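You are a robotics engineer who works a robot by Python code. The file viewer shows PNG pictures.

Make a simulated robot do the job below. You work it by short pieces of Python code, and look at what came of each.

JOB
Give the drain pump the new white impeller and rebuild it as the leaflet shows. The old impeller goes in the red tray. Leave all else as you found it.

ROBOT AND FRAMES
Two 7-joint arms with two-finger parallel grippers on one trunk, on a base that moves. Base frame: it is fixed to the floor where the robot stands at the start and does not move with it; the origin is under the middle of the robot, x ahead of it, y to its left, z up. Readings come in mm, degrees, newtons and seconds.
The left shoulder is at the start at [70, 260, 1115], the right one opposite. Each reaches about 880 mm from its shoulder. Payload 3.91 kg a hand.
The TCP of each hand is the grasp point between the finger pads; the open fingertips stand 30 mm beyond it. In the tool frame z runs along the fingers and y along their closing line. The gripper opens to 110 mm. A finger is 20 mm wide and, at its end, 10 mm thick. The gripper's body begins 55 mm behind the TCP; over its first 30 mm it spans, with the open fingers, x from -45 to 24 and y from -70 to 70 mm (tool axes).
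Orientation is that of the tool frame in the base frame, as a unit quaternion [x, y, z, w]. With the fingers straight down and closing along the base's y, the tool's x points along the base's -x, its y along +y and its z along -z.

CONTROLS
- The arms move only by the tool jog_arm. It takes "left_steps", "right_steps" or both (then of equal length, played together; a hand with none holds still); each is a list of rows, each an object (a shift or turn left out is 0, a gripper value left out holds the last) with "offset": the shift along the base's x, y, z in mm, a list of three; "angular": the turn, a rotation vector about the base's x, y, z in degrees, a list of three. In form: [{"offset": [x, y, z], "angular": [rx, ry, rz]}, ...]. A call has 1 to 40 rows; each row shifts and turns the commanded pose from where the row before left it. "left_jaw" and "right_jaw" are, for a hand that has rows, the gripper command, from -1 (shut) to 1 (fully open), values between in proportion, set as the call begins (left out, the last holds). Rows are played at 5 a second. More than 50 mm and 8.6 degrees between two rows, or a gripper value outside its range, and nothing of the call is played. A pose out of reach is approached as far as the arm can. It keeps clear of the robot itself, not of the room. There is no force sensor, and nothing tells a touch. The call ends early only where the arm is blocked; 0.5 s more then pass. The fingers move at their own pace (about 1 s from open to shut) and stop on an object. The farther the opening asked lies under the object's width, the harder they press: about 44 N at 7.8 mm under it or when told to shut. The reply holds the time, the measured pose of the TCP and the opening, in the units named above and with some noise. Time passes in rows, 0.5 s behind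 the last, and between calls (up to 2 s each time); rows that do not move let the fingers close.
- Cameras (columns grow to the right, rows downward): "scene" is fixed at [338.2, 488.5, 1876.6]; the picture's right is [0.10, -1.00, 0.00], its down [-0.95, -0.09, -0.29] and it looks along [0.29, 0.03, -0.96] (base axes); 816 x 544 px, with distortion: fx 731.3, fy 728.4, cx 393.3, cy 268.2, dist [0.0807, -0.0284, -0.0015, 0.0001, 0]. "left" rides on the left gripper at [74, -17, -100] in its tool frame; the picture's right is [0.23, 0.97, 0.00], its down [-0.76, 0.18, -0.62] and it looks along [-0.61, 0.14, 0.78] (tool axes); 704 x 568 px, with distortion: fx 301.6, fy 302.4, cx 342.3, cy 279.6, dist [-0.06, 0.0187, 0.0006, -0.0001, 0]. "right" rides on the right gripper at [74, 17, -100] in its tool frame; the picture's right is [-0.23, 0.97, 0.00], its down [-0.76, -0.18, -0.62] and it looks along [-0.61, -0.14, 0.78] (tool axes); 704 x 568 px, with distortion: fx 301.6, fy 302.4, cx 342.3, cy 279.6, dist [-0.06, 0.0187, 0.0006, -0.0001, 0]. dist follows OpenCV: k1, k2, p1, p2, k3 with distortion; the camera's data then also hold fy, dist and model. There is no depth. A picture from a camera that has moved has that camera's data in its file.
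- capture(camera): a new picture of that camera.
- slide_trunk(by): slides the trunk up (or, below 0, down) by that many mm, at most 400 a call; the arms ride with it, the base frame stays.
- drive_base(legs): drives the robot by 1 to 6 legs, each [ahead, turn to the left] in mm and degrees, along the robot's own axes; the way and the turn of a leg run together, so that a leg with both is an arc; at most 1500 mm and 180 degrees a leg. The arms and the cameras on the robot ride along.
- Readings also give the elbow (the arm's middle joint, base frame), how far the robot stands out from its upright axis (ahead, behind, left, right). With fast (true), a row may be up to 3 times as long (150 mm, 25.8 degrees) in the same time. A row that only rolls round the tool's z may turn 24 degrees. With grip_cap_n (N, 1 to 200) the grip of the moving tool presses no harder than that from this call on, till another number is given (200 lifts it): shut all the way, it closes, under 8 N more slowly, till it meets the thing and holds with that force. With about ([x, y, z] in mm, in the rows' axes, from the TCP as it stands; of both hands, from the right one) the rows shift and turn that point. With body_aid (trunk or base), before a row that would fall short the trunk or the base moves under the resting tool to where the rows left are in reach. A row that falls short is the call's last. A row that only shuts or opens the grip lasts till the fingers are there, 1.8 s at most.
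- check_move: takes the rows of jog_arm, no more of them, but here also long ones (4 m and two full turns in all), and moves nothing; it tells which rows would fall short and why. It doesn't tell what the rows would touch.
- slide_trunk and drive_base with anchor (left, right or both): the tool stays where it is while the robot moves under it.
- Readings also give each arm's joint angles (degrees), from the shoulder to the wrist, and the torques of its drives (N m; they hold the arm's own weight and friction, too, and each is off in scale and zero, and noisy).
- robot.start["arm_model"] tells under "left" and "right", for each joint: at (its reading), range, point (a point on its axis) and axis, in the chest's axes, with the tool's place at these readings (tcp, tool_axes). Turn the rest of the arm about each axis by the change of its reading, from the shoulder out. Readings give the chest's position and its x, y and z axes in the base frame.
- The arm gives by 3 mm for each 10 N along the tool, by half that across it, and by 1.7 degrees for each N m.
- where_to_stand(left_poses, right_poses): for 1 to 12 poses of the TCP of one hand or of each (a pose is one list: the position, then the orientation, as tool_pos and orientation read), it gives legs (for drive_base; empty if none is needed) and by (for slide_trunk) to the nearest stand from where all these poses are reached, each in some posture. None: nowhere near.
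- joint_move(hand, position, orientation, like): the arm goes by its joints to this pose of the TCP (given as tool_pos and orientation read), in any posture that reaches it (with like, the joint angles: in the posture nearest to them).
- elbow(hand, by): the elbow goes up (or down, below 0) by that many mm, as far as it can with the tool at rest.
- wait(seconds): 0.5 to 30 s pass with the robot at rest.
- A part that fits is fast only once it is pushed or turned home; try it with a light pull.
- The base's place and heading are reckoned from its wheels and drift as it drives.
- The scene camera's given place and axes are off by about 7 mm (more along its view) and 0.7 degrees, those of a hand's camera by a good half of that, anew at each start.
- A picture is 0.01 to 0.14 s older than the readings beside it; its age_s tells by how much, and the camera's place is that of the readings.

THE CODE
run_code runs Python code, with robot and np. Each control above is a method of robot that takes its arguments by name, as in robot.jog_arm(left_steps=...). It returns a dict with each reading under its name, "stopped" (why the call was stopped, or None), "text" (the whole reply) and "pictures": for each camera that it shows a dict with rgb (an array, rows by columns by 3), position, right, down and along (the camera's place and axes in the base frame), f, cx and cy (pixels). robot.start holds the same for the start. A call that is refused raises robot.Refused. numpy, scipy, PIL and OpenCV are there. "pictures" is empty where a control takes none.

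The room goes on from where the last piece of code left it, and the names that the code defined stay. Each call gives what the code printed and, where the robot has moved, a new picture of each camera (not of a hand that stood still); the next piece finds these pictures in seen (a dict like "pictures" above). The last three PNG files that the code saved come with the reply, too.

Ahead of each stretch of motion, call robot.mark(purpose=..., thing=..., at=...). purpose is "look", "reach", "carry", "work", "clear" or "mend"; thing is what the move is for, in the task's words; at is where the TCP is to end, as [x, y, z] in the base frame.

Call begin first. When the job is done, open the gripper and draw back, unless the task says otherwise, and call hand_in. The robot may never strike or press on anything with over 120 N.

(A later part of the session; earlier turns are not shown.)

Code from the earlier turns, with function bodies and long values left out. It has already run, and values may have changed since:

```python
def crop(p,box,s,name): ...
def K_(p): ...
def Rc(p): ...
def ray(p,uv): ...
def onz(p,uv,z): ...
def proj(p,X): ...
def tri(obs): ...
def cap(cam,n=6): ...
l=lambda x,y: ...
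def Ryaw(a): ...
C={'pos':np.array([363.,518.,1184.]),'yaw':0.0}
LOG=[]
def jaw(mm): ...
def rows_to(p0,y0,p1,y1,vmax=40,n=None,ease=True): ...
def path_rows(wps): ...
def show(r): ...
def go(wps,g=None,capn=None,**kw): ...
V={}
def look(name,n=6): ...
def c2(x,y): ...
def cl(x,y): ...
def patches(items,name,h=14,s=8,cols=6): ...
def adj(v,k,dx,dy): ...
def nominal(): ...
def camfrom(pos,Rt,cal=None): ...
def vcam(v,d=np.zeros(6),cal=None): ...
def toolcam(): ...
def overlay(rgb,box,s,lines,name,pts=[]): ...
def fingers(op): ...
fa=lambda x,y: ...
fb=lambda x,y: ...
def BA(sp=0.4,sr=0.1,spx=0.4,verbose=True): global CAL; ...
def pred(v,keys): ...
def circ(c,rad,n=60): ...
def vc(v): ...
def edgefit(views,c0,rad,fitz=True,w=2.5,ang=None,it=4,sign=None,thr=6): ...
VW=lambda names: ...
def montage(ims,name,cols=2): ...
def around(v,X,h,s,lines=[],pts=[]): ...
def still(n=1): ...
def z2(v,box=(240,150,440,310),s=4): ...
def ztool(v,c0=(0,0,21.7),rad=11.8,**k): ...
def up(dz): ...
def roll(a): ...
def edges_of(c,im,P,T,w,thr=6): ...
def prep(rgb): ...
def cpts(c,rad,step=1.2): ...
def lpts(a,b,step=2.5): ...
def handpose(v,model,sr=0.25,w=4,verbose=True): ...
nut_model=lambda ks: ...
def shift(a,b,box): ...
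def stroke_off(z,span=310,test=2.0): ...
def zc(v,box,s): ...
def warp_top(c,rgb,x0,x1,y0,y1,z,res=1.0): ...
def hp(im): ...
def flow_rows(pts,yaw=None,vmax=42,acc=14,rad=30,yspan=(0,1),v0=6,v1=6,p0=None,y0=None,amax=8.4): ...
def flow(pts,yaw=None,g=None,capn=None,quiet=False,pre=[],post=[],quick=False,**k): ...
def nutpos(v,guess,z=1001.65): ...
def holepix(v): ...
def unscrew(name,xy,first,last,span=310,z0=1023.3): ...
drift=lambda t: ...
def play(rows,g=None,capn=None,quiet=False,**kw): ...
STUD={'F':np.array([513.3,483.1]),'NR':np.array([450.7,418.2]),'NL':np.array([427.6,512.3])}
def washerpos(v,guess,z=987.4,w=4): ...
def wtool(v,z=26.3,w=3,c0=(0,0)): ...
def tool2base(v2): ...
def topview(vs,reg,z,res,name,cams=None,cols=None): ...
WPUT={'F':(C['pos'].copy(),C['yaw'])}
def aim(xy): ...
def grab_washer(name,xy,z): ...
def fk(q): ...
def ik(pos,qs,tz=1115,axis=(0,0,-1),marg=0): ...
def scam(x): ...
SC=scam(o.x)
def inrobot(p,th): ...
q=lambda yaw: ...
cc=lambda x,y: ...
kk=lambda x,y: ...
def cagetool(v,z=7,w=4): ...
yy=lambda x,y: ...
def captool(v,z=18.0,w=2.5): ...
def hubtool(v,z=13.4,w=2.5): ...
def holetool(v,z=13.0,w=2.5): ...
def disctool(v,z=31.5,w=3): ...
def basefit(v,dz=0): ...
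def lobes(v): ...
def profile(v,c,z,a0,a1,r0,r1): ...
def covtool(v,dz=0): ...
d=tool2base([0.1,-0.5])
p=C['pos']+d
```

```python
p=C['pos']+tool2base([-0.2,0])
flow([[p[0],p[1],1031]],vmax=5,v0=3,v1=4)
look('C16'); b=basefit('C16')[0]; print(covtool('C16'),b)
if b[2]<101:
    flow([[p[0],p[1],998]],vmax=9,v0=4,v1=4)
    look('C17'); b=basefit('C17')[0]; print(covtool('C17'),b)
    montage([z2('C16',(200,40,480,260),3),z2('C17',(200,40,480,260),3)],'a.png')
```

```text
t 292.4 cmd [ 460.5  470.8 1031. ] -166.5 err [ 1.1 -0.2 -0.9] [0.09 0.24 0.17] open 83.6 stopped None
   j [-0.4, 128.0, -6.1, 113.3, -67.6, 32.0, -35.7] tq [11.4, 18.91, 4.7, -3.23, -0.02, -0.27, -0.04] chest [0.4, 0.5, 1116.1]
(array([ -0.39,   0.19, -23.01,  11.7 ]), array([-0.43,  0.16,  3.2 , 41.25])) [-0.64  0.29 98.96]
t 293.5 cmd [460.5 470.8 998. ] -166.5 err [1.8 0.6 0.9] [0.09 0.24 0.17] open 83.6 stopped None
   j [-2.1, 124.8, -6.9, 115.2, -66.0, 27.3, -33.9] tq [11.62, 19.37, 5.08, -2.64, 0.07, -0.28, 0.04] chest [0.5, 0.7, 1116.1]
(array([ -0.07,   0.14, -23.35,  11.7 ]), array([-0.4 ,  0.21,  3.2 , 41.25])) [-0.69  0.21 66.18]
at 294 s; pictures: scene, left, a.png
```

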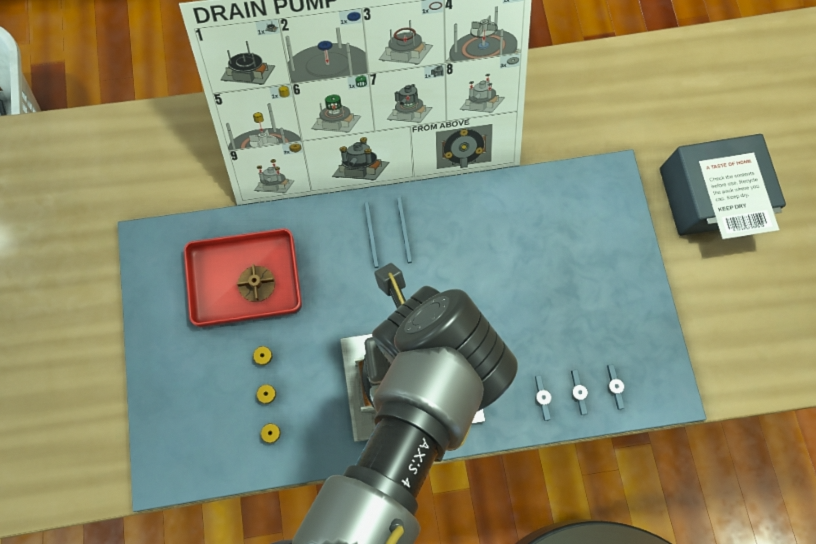

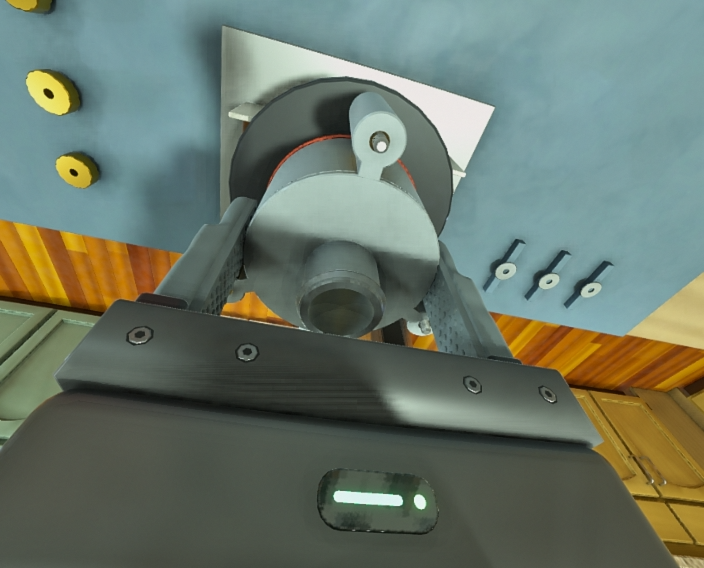

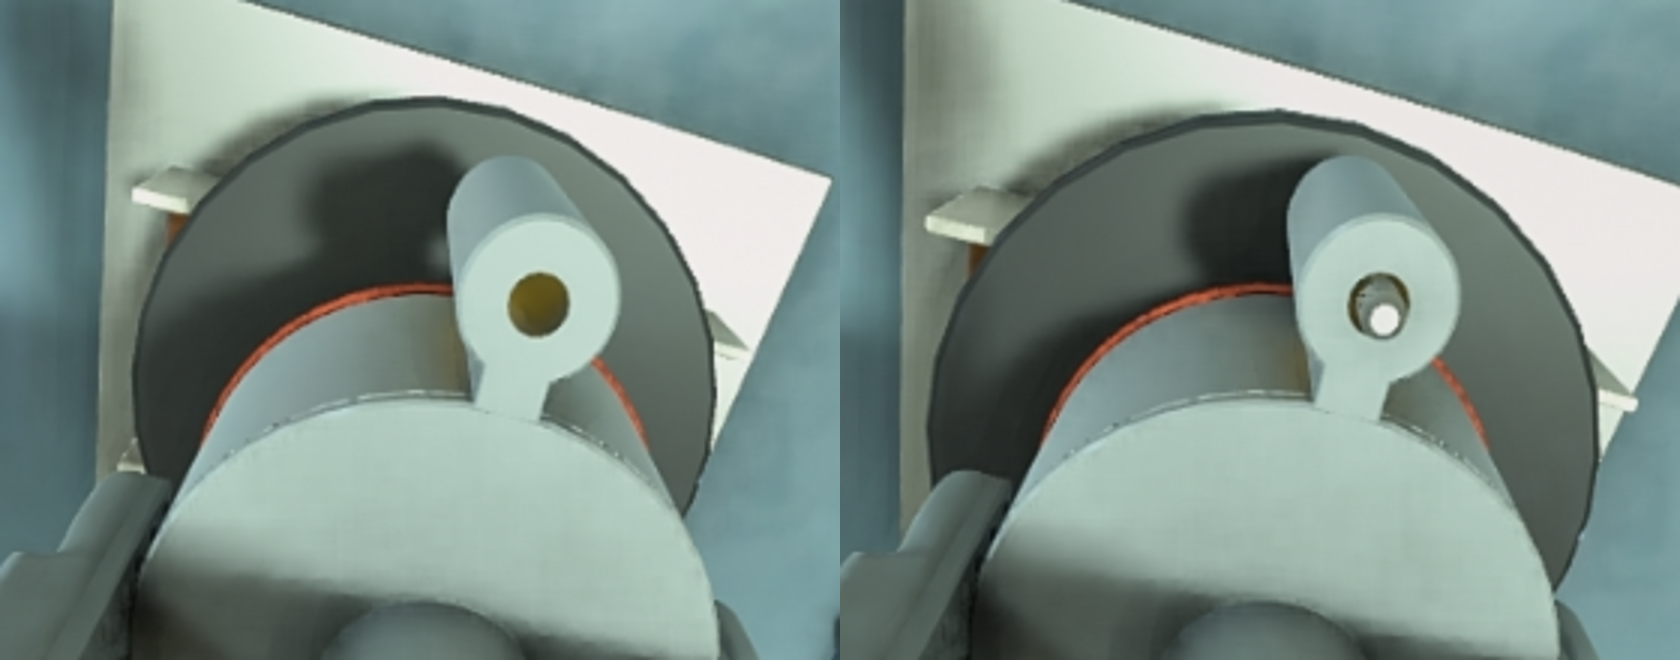

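```python
p=C['pos']+tool2base([-0.2,0])
flow([[p[0],p[1],985.2]],vmax=4,v0=3,v1=2)
look('C18'); b=basefit('C18')[0]; e=covtool('C18'); print(e,b,'top to flange',b[2]-e[1][2],'ref',56.17-2.46)
montage([z2('C18',(200,60,480,280),3),z2('C2',(200,60,480,280),3)],'a.png')
```

```text
t 294.6 cmd [460.3 470.8 985.2] -166.5 err [0.5 0.1 3.7] [0.21 0.14 0.05] open 83.6 stopped None
   j [-2.8, 123.8, -7.1, 115.6, -65.5, 25.9, -33.6] tq [8.69, 17.31, 4.5, -1.87, 0.43, 0.04, -0.05] chest [-1.8, -0.5, 1116.8]
(array([  0.04,   0.09, -23.51,  11.7 ]), array([-0.44,  0.22,  3.31, 41.25])) [-0.08  0.08 57.19] top to flange 53.88103356658834 ref 53.71
at 295 s; pictures: scene, left, a.png
```

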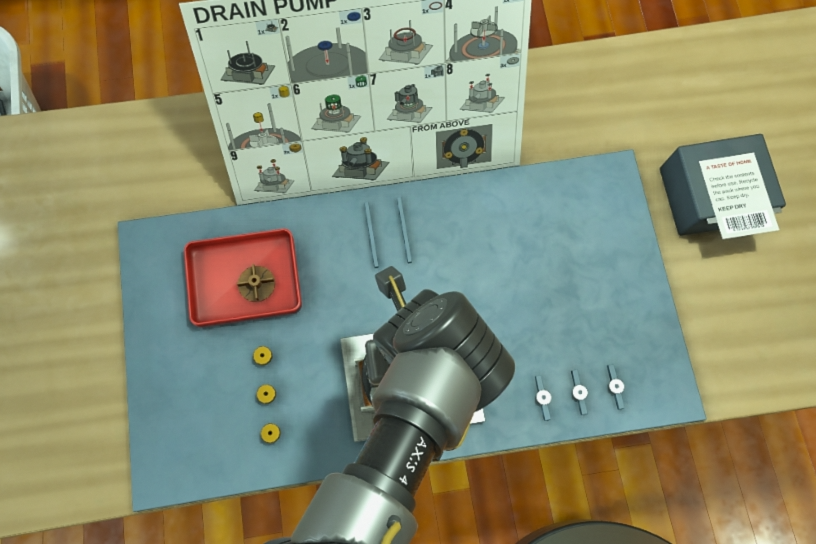

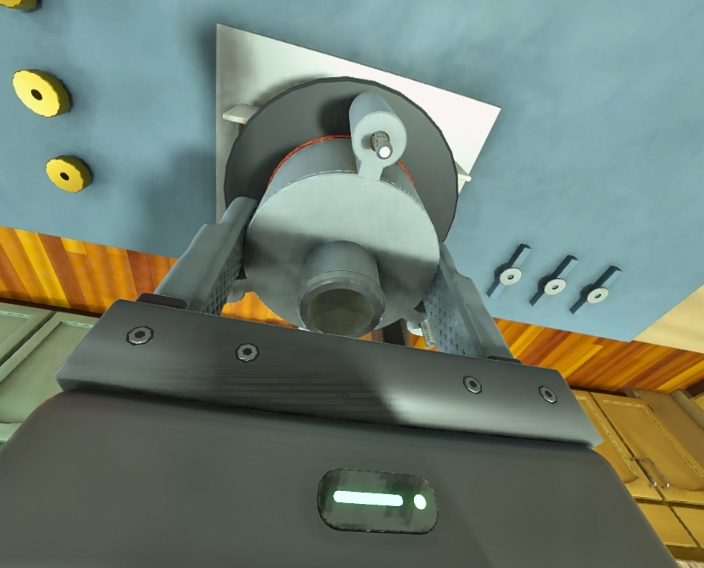

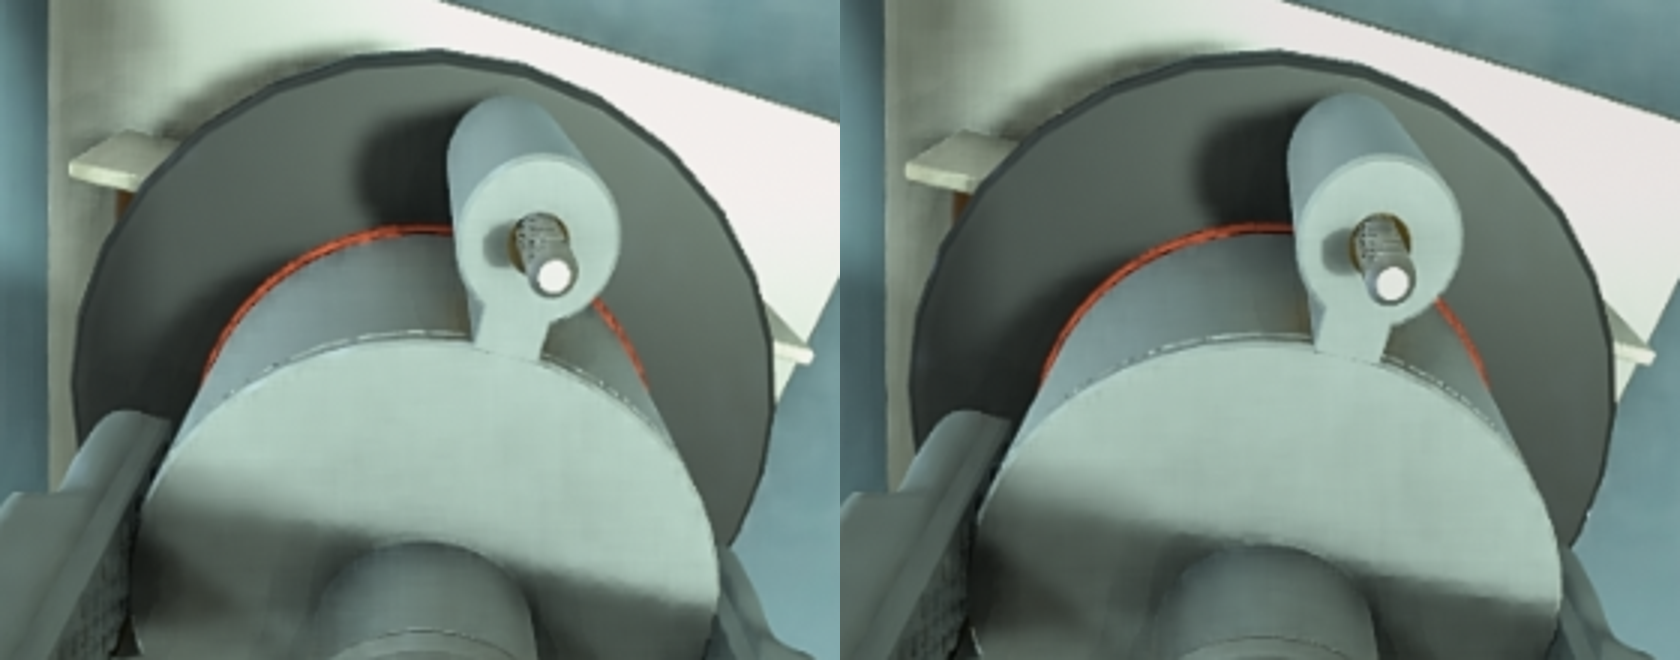

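```python
s=cap('scene',6); sc=dict(SC); sc['rgb']=s['rgb']
print('rib',onz(SC,np.array([[538,376.5],[547,419.5]]),874))
for k,g in [('F',(452.7,292.8)),('NR',(463.8,244.3)),('NL',(475.2,195.7))]:
    print(k,WPUT[k],washerpos('C18',g,875)[0], washerpos('C14',g,875)[0],edgefit([(SC,s['rgb'])],[*g,875],9.8,fitz=False,w=2.5)[0])
rows=flow_rows([[460.3,470.8,1055],[456,380,1055],[452.7,292.8,1000],[452.7,292.8,918]],rad=[15,50,50])
print(robot.check_move(left_steps=rows)['text'][:400])
robot.mark(purpose='clear',thing='grey cover',at=[460.3,470.8,1050])
play(up(3),g=98,quiet=True); print(LOG[-1][2]['left_opening'])
flow([[460.3,470.8,1052]],vmax=25,v1=14,quiet=True)
look('C19'); print(covtool('C19',62.8),basefit('C19')[0])
robot.mark(purpose='reach',thing='steel washer',at=[452.7,292.8,901.7])
flow([[459,455,1060],[455,350,1050],[452.7,292.8,985],[452.7,292.8,918]],g=30,rad=[15,50,40],v0=12)
look('xF0'); print(wtool('xF0',z=43,w=5))
montage([z2('C19',(200,60,480,340),3),z2('xF0',(260,140,420,300),5)],'a.png')
```

```text
rib [[479.89 299.76 874.  ]
 [423.81 286.38 874.  ]]
F (array([452.7, 292.8, 901.3]), 1.9999999999999285) [451.21 295.75 875.     9.41] [450.23 292.77 875.     9.54] [453.25 292.08 875.     9.64]
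NR (array([463.8, 244.3, 901.2]), -160.00000000000009) [461.88 248.25 875.     9.48] [460.95 244.64 875.     9.64] [464.15 244.05 875.     9.75]
NL (array([475.2, 195.7, 902.8]), -159.99999999999997) [473.92 200.29 875.     9.47] [473.17 195.86 875.     9.58] [476.82 195.62 875.     9.65]
every row is in reach
97.7
(array([-0.78,  0.33, 39.41, 11.7 ]), array([-0.71,  0.35, 65.9 , 41.25])) [ -0.39   0.16 120.05]
t 298.9 cmd [452.7 292.8 918. ] -166.5 err [0.4 0.5 0.4] [0.33 0.15 0.05] open 29.9 stopped None
   j [-33.9, 133.4, 20.9, 134.3, -51.3, 11.4, 5.6] tq [17.07, 9.88, 3.89, -1.87, 0.07, -0.26, -0.07] chest [0.7, 1.0, 1114.5]
(array([-1.46,  0.57, 43.  ,  9.79]), np.float64(0.29244198828852214), 93)
at 299 s; pictures: scene, left, a.png
```

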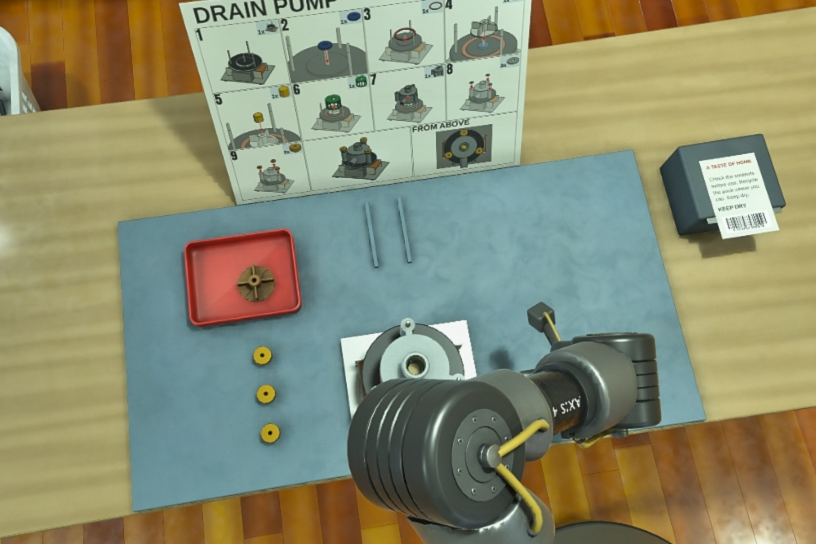

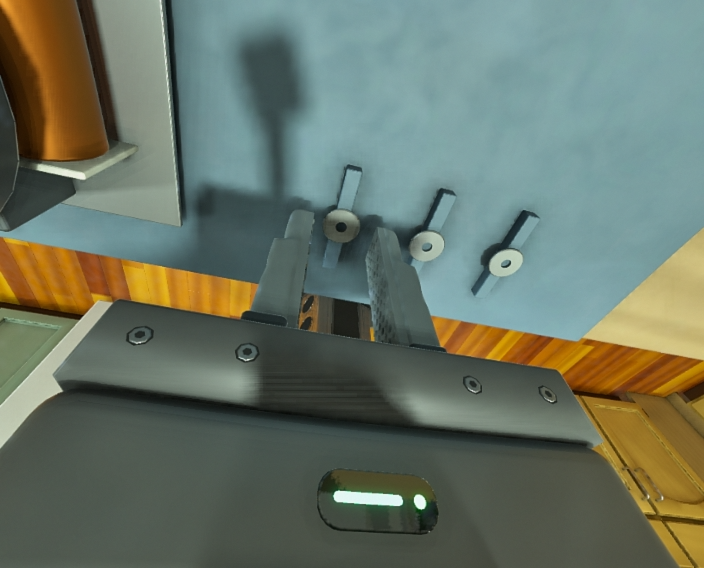

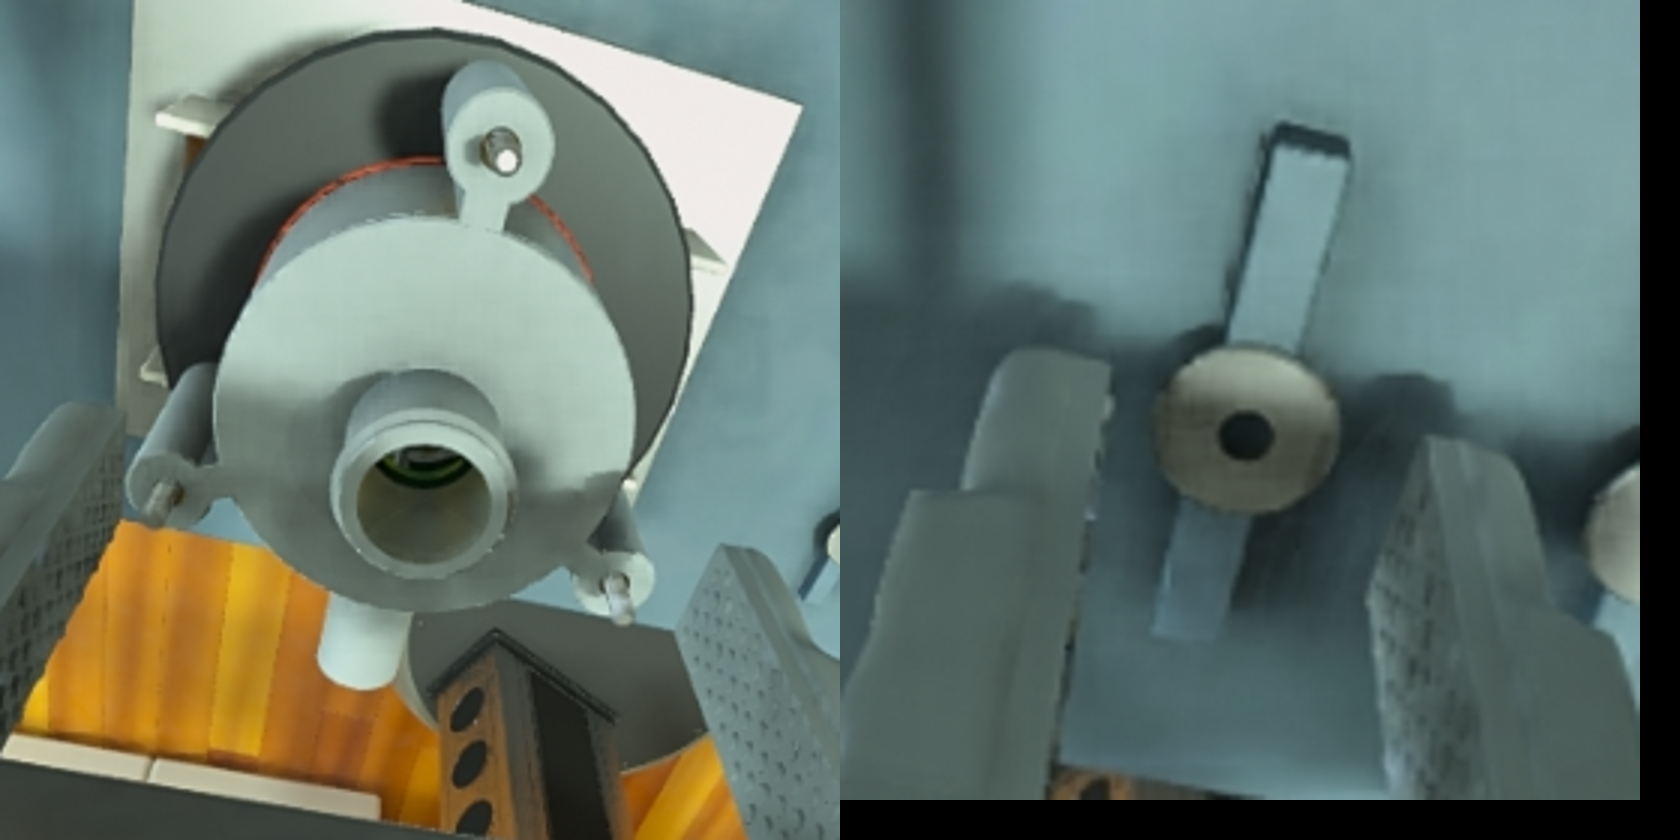

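```python
xy=C['pos'][:2]+tool2base([-1.3,0.57])[:2]
grab_washer('xF',xy,901.7)
print(edgefit([(toolcam(),V['xF2']['rgb'])],[0,0,26.3],3.1,fitz=False,w=2))
montage([z2('xF2',(280,170,400,290),6),z2('wF2',(280,170,400,290),6)],'a.png')
```

```text
t 299.8 cmd [451.5 292.2 901.7] -166.5 err [-1.3 -1.1  0.2] [0.33 0.15 0.05] open 29.9 stopped None
   j [-36.8, 133.3, 20.8, 134.5, -50.3, 8.5, 5.9] tq [18.36, 9.44, 4.02, -0.99, 0.08, -0.2, -0.03] chest [0.7, 0.9, 1114.5]
(array([ 0.44, -0.04, 26.3 ,  9.94]), np.float64(0.19670768147808682), 94)
t 301.1 cmd [451.5 292.2 901.7] -166.5 err [-0.8  0.   0.6] [0.33 0.15 0.05] open 18.7 stopped None
   j [-36.8, 133.4, 20.9, 134.4, -50.2, 8.6, 5.8] tq [17.99, 8.94, 3.87, -1.31, -0.04, -0.31, -0.13] chest [0.7, 0.7, 1114.5]
(array([-0.1 ,  0.37, 26.3 , 10.12]), np.float64(0.2681442596695506), 76)
(array([-0.4 ,  0.52, 26.3 ,  2.91]), np.float64(0.10388953590683207), 94)
at 301 s; pictures: scene, left, a.png
```

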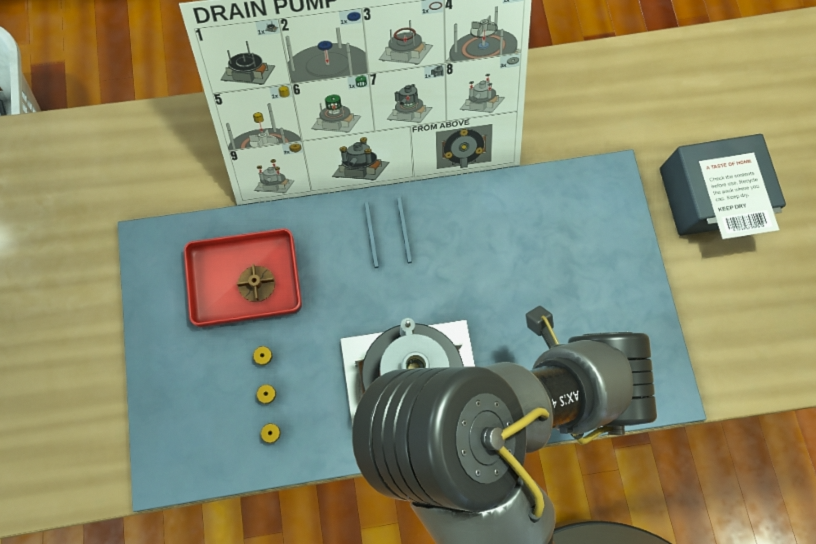

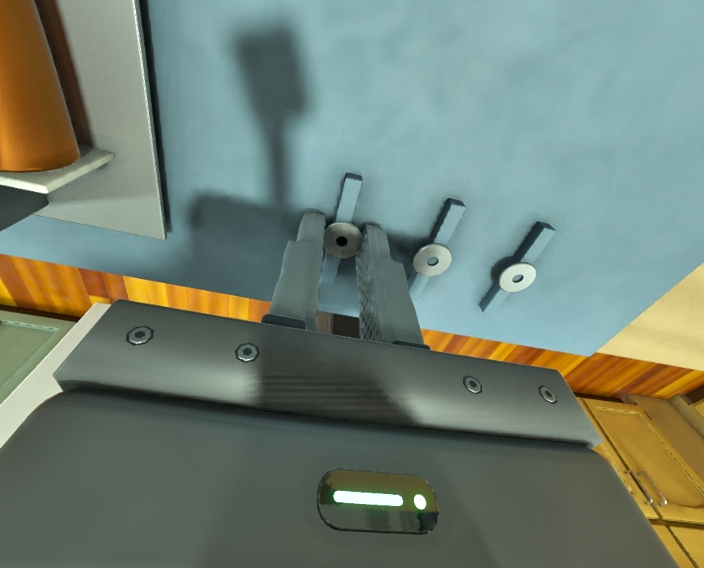

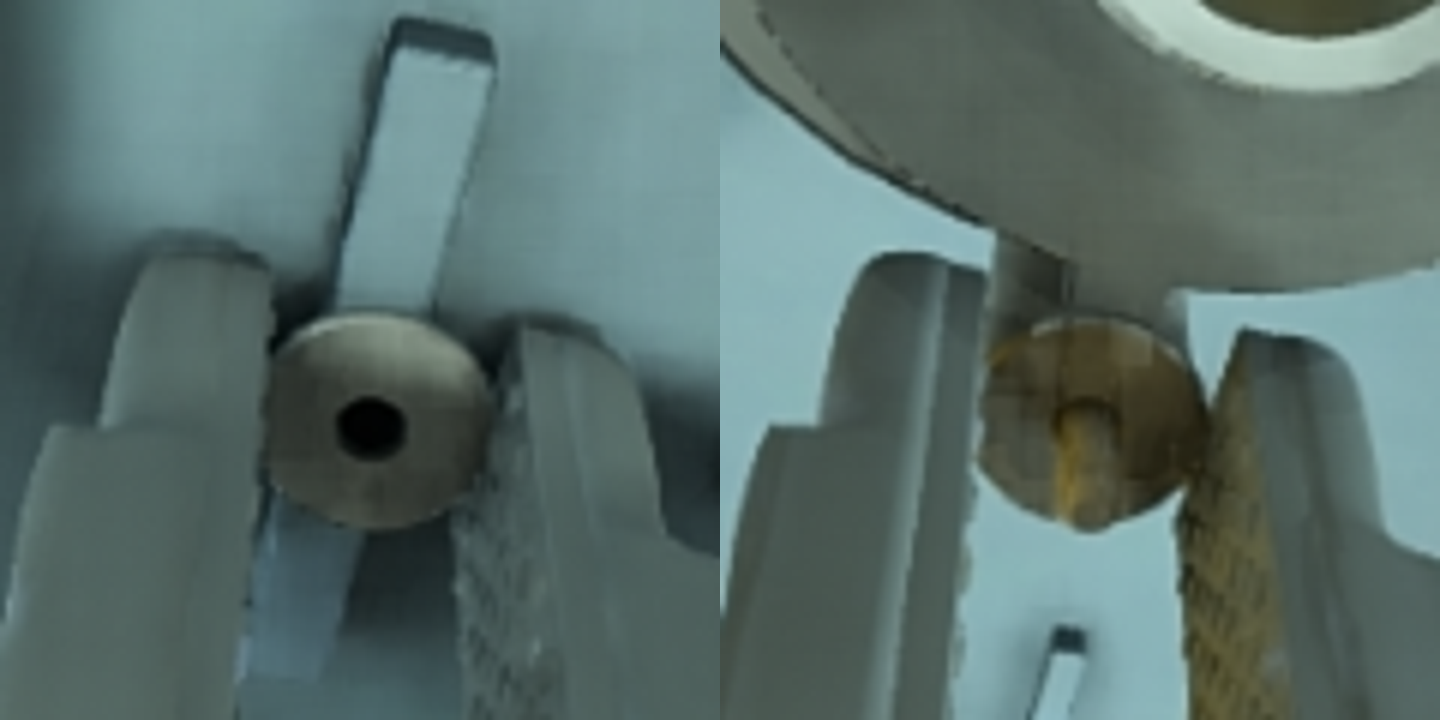

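```python
def t2b(v,x):
    pos,yaw=V[v]['cmd']; return pos+Ryaw(yaw).apply(x)
def b2t(v,X):
    pos,yaw=V[v]['cmd']; return Ryaw(yaw).inv().apply(np.array(X,float)-pos)
print(STUD)
for v in ['C19','C0','C1']:
    if v not in V: continue
    cv=[(toolcam(),V[v]['rgb'])]
    g=b2t(v,[460.5,470.8,986.5])
    top=edgefit(cv,g,41.25,fitz='r',w=4)[0]; inl=edgefit(cv,g-[0,0,26.5],11.7,fitz='r',w=4)[0]; fl=basefit(v)[0]
    print(v,V[v]['cmd'],'top',top,'inlet',inl,'flange',fl)
    for k in STUD:
        g=b2t(v,[*STUD[k][:2],986.5]); g[2]=top[2]
        e=edgefit(cv,g,8.5,fitz=False,w=3)
        print('  ',k,e,'rel',Ryaw(V[v]['cmd'][1]).apply(e[0][:3]-top[:3]))
v='C19'; c=toolcam()
ims=[]
for k in STUD:
    g=b2t(v,[*STUD[k][:2],986.5]); u=proj(c,g); box=(int(u[0])-25,int(u[1])-25,int(u[0])+25,int(u[1])+25)
    A=np.linspace(0,2*np.pi,40)
    g=g+[-0.7,0.3,0.4]
    ims.append(overlay(V[v]['rgb'],box,12,[proj(c,g+np.c_[8.5*np.cos(A),8.5*np.sin(A),0*A]),proj(c,g+np.c_[1.7*np.cos(A),1.7*np.sin(A),0*A-13])],'tmp.jpg'))
montage(ims,'a.png',3)
```

```text
{'F': array([513.3, 483.1]), 'NR': array([450.7, 418.2]), 'NL': array([427.6, 512.3])}
C19 (array([ 460.3,  470.8, 1052. ]), -166.49999999999983) top [-0.71  0.35 65.9  41.25] inlet [-0.79  0.33 39.42 11.7 ] flange [ -0.39   0.16 120.05]
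   F (array([52.41,  0.46, 65.9 ,  8.8 ]), np.float64(0.10522131690819655), 80) rel [51.68 12.29  0.  ]
   NR (array([-23.69,  48.97,  65.9 ,   8.59]), np.float64(0.3608481350375298), 78) rel [-10.99 -52.63   0.  ]
   NL (array([-23.57, -48.1 ,  65.9 ,   8.93]), np.float64(0.21018044721978665), 73) rel [-33.54  41.78   0.  ]
C0 (array([ 460.9,  470.5, 1050. ]), -166.49999999999991) top [-0.26  0.66 63.1  41.25] inlet [-0.52  0.67 36.62 11.7 ] flange [  0.21   0.5  117.36]
   F (array([52.81,  1.25, 63.1 ,  8.79]), np.float64(0.10505603309339534), 82) rel [51.75 11.81  0.  ]
   NR (array([-23.31,  48.61,  63.1 ,   8.8 ]), np.float64(0.11159604743771279), 77) rel [-11.21 -52.01   0.  ]
   NL (array([-22.46, -47.89,  63.1 ,   8.94]), np.float64(0.09455274118330115), 67) rel [-32.91  42.02   0.  ]
C1 (array([460.6, 470. , 988. ]), -166.49999999999991) top [-0.18  0.07  2.62 41.25] inlet [  0.14  -0.04 -24.25  11.7 ] flange [ 0.36  0.01 56.6 ]
   F (array([52.95,  0.21,  2.62,  8.86]), np.float64(0.10047311686058136), 80) rel [51.69 12.27  0.  ]
   NR (array([-23.23,  48.13,   2.62,   8.55]), np.float64(0.2777545237813732), 78) rel [-11.19 -52.11   0.  ]
   NL (array([-22.44, -48.1 ,   2.62,   8.73]), np.float64(0.1827481289522642), 66) rel [-32.89  41.65   0.  ]
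at 301 s; pictures: a.png
```

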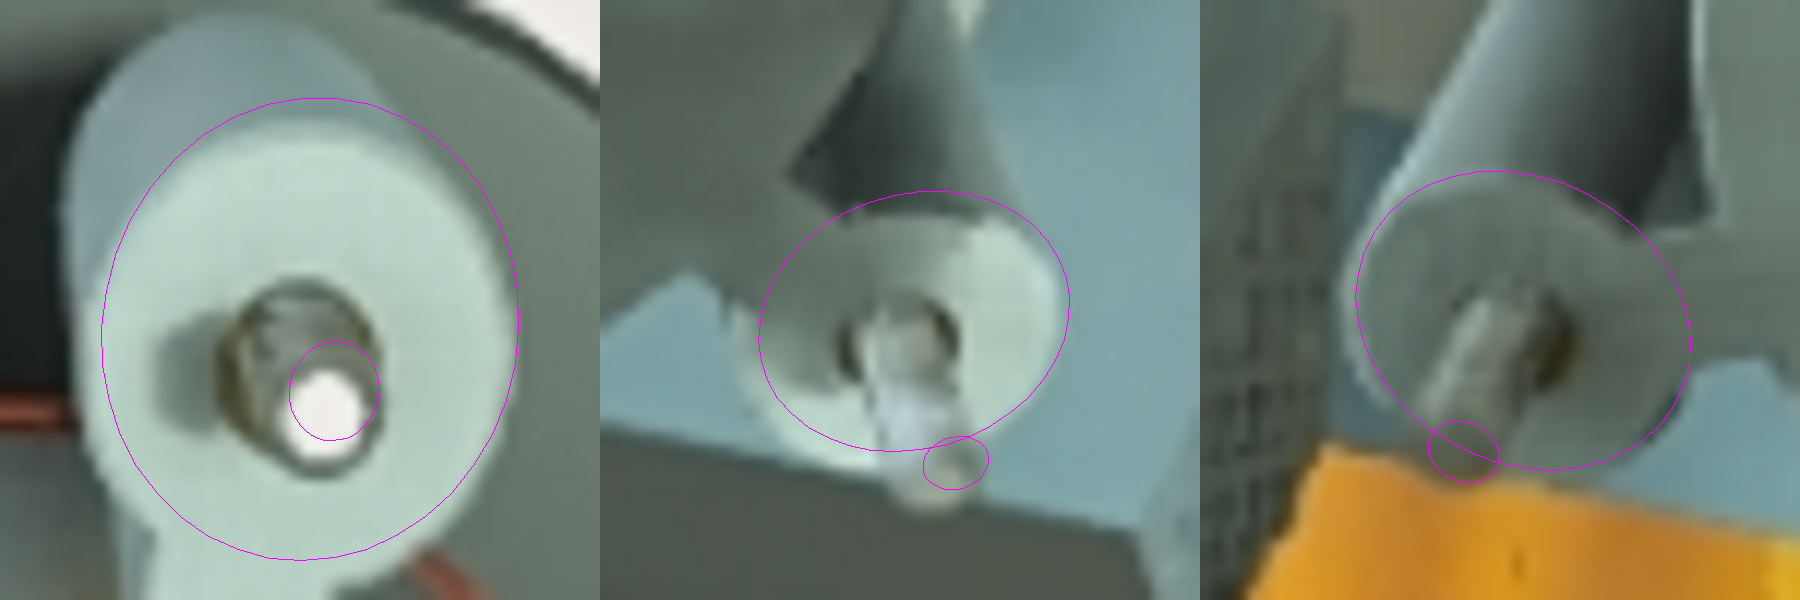

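```python
REL={'F':np.array([51.7,12.1]),'NR':np.array([-11.1,-52.2]),'NL':np.array([-33.0,41.8])}
AX=np.array([460.3,470.6])
def studtool(v,k,verbose=True,tip=True):
    """stud axis in the tool frame, from flange, cover top, inlet, boss and tip"""
    cv=[(toolcam(),V[v]['rgb'])]; R=Ryaw(V[v]['cmd'][1]); rel=R.inv().apply([*REL[k],0]); out={}
    g=b2t(v,[*AX,986.2])
    top=edgefit(cv,g,41.25,fitz='r',w=4); inl=edgefit(cv,g-[0,0,26.5],11.7,fitz='r',w=4)
    fl=edgefit(cv,g+[0,0,54],65.2,fitz='r',w=4)
    out['top']=np.r_[top[0][:3]+rel,top[1],top[2]]; out['inl']=np.r_[inl[0][:3]+rel+[0,0,26.5],inl[1],inl[2]]; out['fl']=np.r_[fl[0][:3]+rel-[0,0,54],fl[1],fl[2]]
    g=g+rel
    b=edgefit(cv,g,8.8,fitz='xy',w=3); out['boss']=np.r_[b[0][:3],b[1],b[2]]
    if tip:
        t=edgefit(cv,b[0][:3]-[0,0,13.0],1.6,fitz='xy',w=2); out['tip']=np.r_[t[0][:3],t[1],t[2]]
    if verbose:
        for n in out: print('  ',n,np.round(out[n],2))
    return out
def circ(c,r):
    A=np.linspace(0,2*np.pi,60); return proj(toolcam(),np.array(c[:3])+np.c_[r*np.cos(A),r*np.sin(A),0*A])
robot.mark(purpose='carry',thing='steel washer',at=[*(AX+REL['F']),1013.3])
a=aim(AX+REL['F']); p=C['pos'].copy()
flow([[p[0],p[1],960],[490,370,1062],[a[0]+3,a[1]-10,1066],[*a,1053]],rad=[40,50,10],v0=4,v1=4)
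look('xF3'); print(wtool('xF3')); o=studtool('xF3','F')
overlay(V['xF3']['rgb'],(290,160,400,280),8,[circ(o['boss'],8.8),circ(o['tip'],1.6)],'a.png')
```

```text
t 303.6 cmd [ 511.9  483.  1053. ] -166.5 err [ 1.1  0.5 -0.3] [-0.01  0.11  0.17] open 18.8 stopped None
   j [-10.7, 131.1, -0.1, 99.3, -68.9, 37.3, -43.1] tq [14.67, 18.99, 5.0, -3.01, -0.01, -0.29, 0.05] chest [0.7, 1.3, 1114.1]
(array([-0.24,  0.82, 26.3 ,  9.59]), np.float64(0.25161747481329405), 88)
   top [ 0.05  0.21 66.49  0.2  60.  ]
   inl [-0.08  0.62 67.03  0.09 62.  ]
   fl [ 1.14  0.33 66.78  0.25 65.  ]
   boss [ 0.37  0.12 66.8   0.29 71.  ]
   tip [ 0.66  0.71 53.8   0.39 77.  ]
at 304 s; pictures: scene, left, a.png
```

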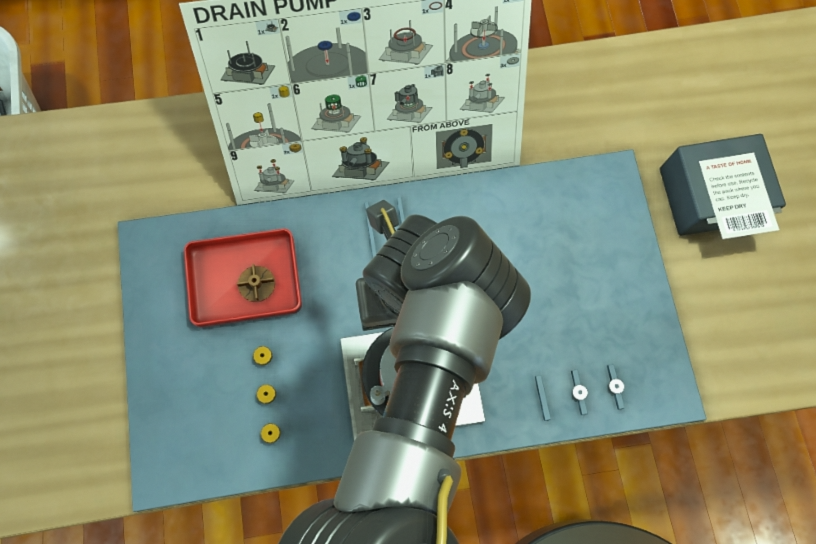

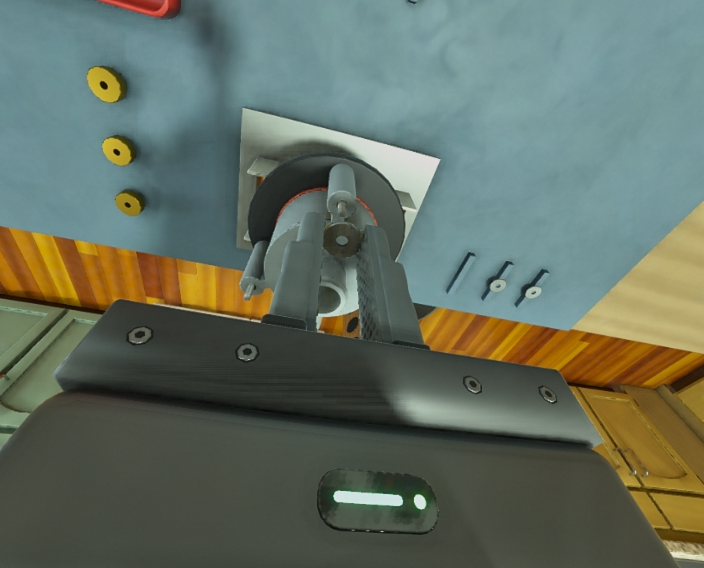

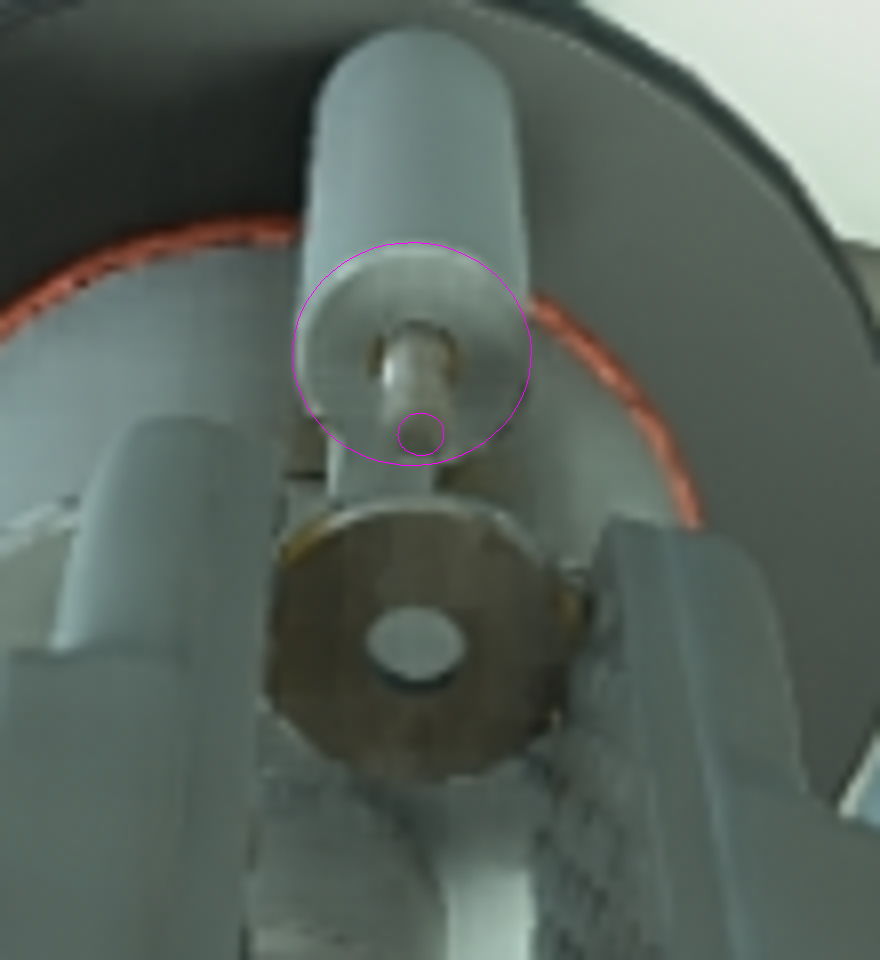

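```python
p=C['pos']+tool2base([0.4,0])
flow([[p[0],p[1],1030.5]],vmax=10,v0=4,v1=3)
look('xF4'); print(wtool('xF4')); o=studtool('xF4','F',tip=False)
m=np.mean([o[k][:2] for k in ['top','inl','fl']],0); print(m)
overlay(V['xF4']['rgb'],(290,170,400,290),8,[circ(o['boss'],8.8)],'a.png')
```

```text
t 304.5 cmd [ 512.3  483.1 1030.5] -166.5 err [0.6 1.1 0.8] [0.1  0.13 0.17] open 18.8 stopped None
   j [-11.8, 129.1, -0.1, 100.9, -67.5, 34.5, -41.5] tq [14.42, 18.56, 4.61, -3.16, 0.01, -0.31, 0.0] chest [0.8, 1.0, 1114.1]
(array([-0.18,  0.84, 26.3 ,  9.64]), np.float64(0.28788755856325715), 83)
   top [-2.67  0.11 46.71  0.27 48.  ]
   inl [-2.82  1.05 47.99  0.1  49.  ]
   fl [-0.49  0.58 44.48  0.44 59.  ]
   boss [-0.15  1.04 44.3   0.34 59.  ]
[-1.99  0.58]
at 305 s; pictures: scene, left, a.png
```

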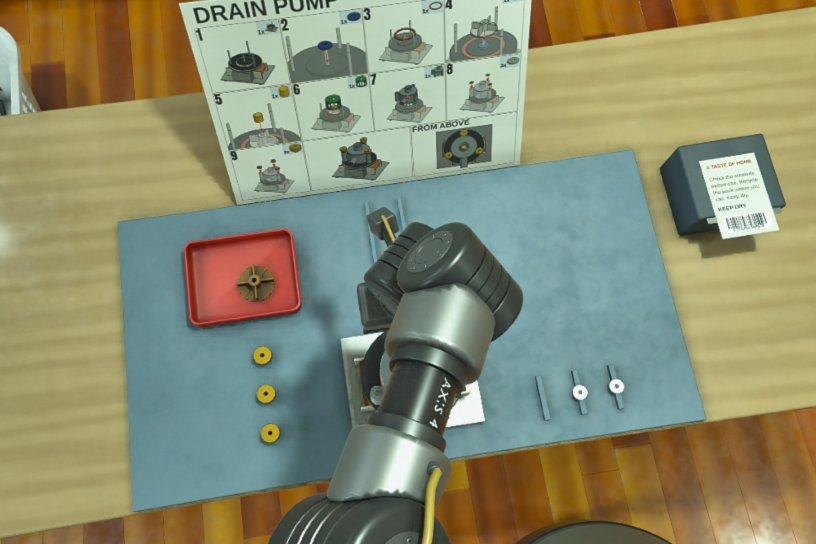

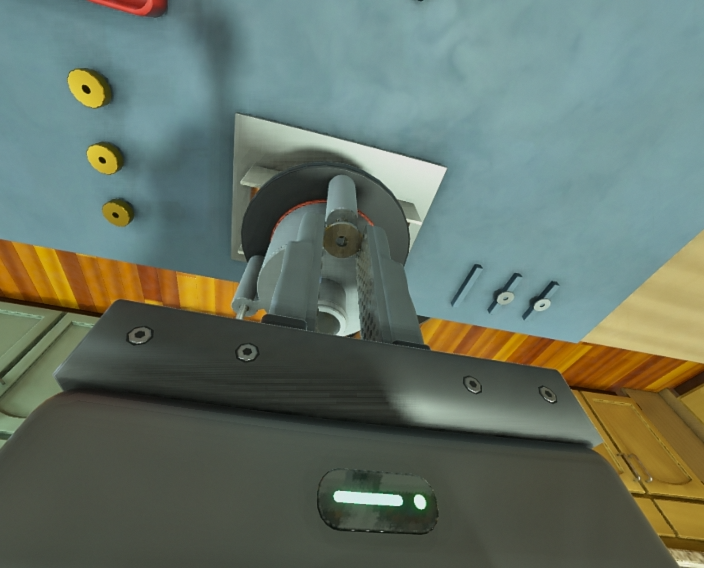

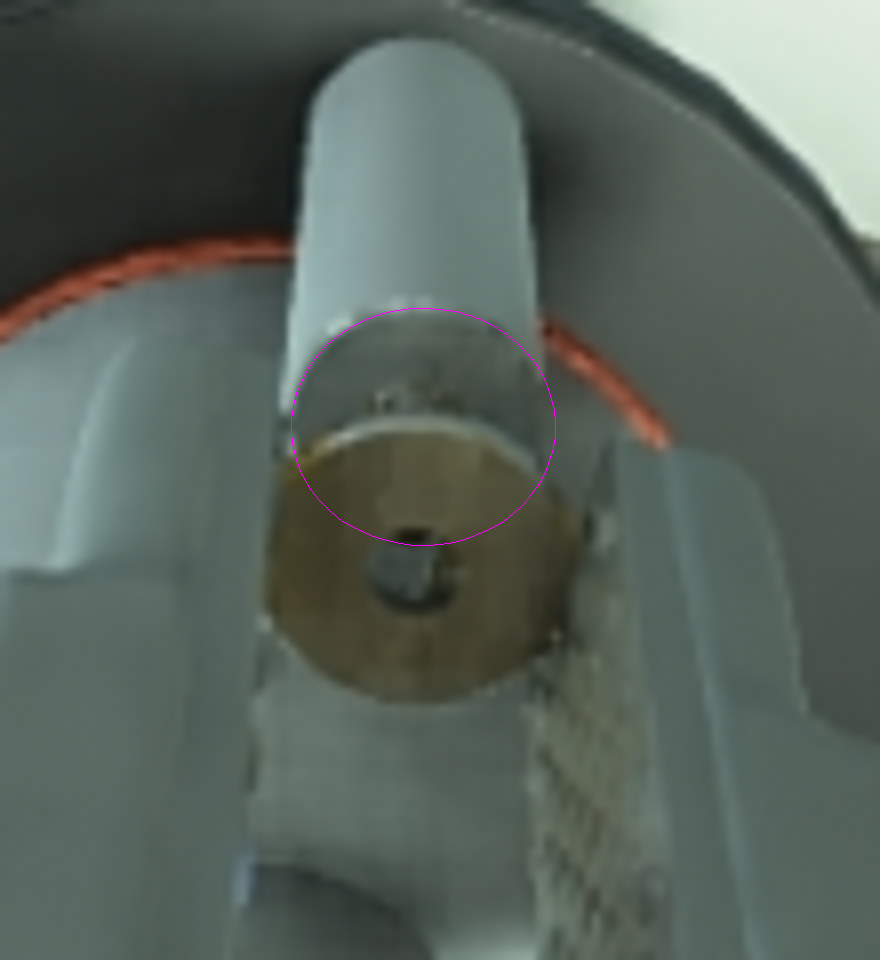

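```python
p=C['pos'].copy()
flow([[p[0],p[1],1014.2]],vmax=4.5,v0=2.5,v1=2.5)
look('xF5'); print(wtool('xF5'))
montage([z2('xF5',(280,170,400,290),6),z2('xF4',(280,170,400,290),6)],'a.png')
```

```text
t 305.9 cmd [ 512.3  483.1 1014.2] -166.5 err [ 0.5 -0.4  3.2] [0.46 0.05 0.05] open 18.0 stopped None
   j [-12.7, 127.9, -0.1, 101.9, -66.6, 32.5, -40.4] tq [12.35, 16.71, 3.94, -2.19, -0.07, 0.08, -0.07] chest [0.2, 0.5, 1114.2]
(array([ 0.13,  0.65, 26.3 , 10.2 ]), np.float64(0.316698160270298), 69)
at 306 s; pictures: scene, left, a.png
```

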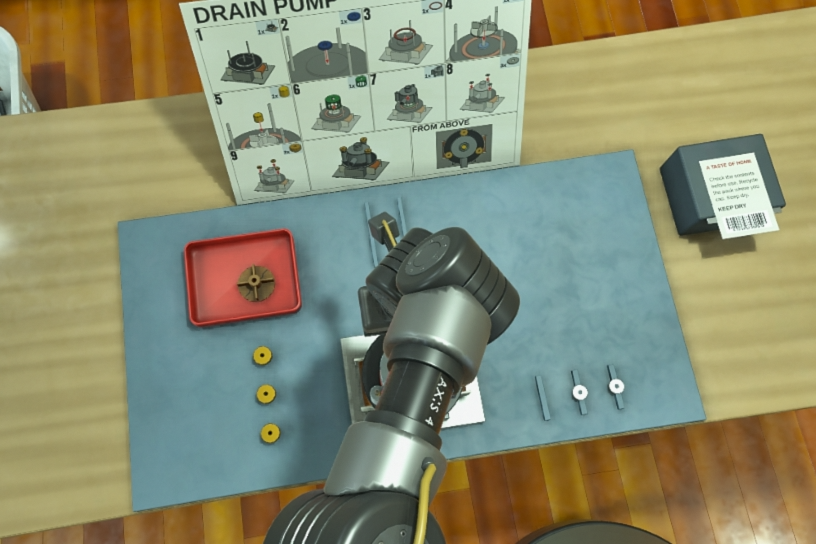

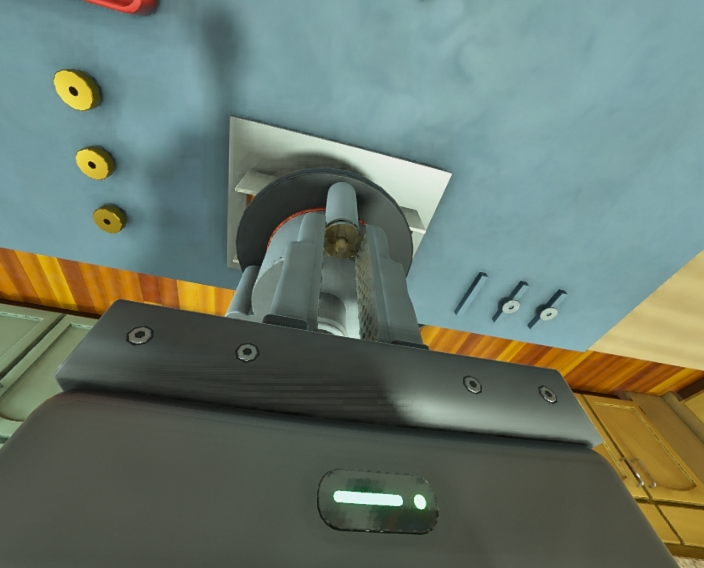

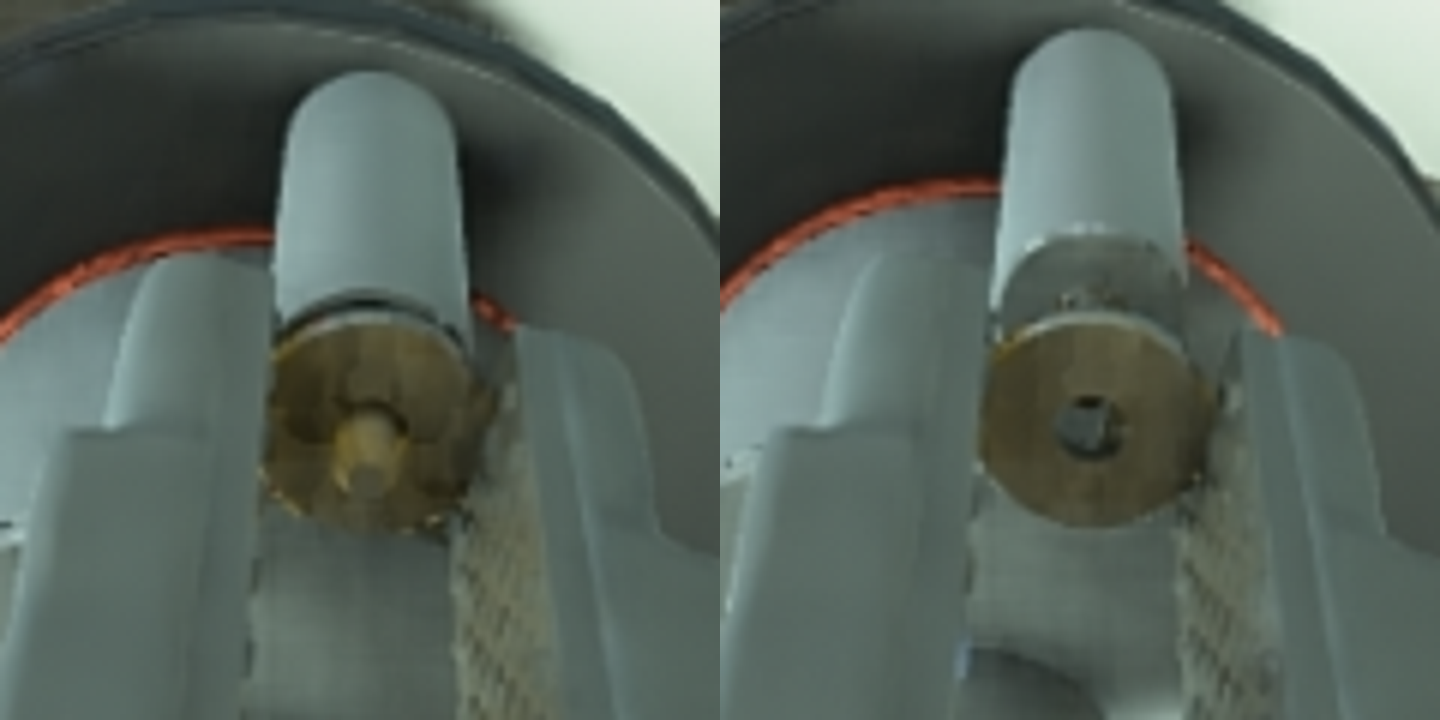

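```python
robot.mark(purpose='clear',thing='steel washer',at=[512.3,483.1,1050])
play(up(1.6),g=30,quiet=True); print(LOG[-1][2]['left_opening'])
p=C['pos'].copy()
flow([[p[0],p[1],1050]],vmax=22,v1=14,quiet=True)
look('xF6'); print(wtool('xF6',z=62.2,w=4))
z2('xF6',(280,150,400,270),6).save('a.png')
rows=flow_rows([[508,465,1060],[475,330,1040],[463.2,243.8,975],[463.2,243.8,918]],rad=[15,50,35],v0=12)
print(robot.check_move(left_steps=rows)['text'][:400])
for v in ['xF0','xF2']:
    for k,g in [('F',(451.5,292.2)),('NR',(463.8,244.3)),('NL',(475.2,195.7))]: print(v,k,washerpos(v,g,875.2)[0])
```

```text
29.8
(array([ 0.25,  0.24, 62.2 ,  9.61]), np.float64(0.2093831220641443), 83)
every row is in reach
xF0 F [451.51 291.94 875.2    9.76]
xF0 NR [462.04 243.84 875.2    9.59]
xF0 NL [474.48 195.11 875.2    9.75]
xF2 F [451.41 291.73 875.2   10.11]
xF2 NR [461.98 245.12 875.2    9.8 ]
xF2 NL [474.14 196.06 875.2    9.67]
at 308 s; pictures: scene, left, a.png
```

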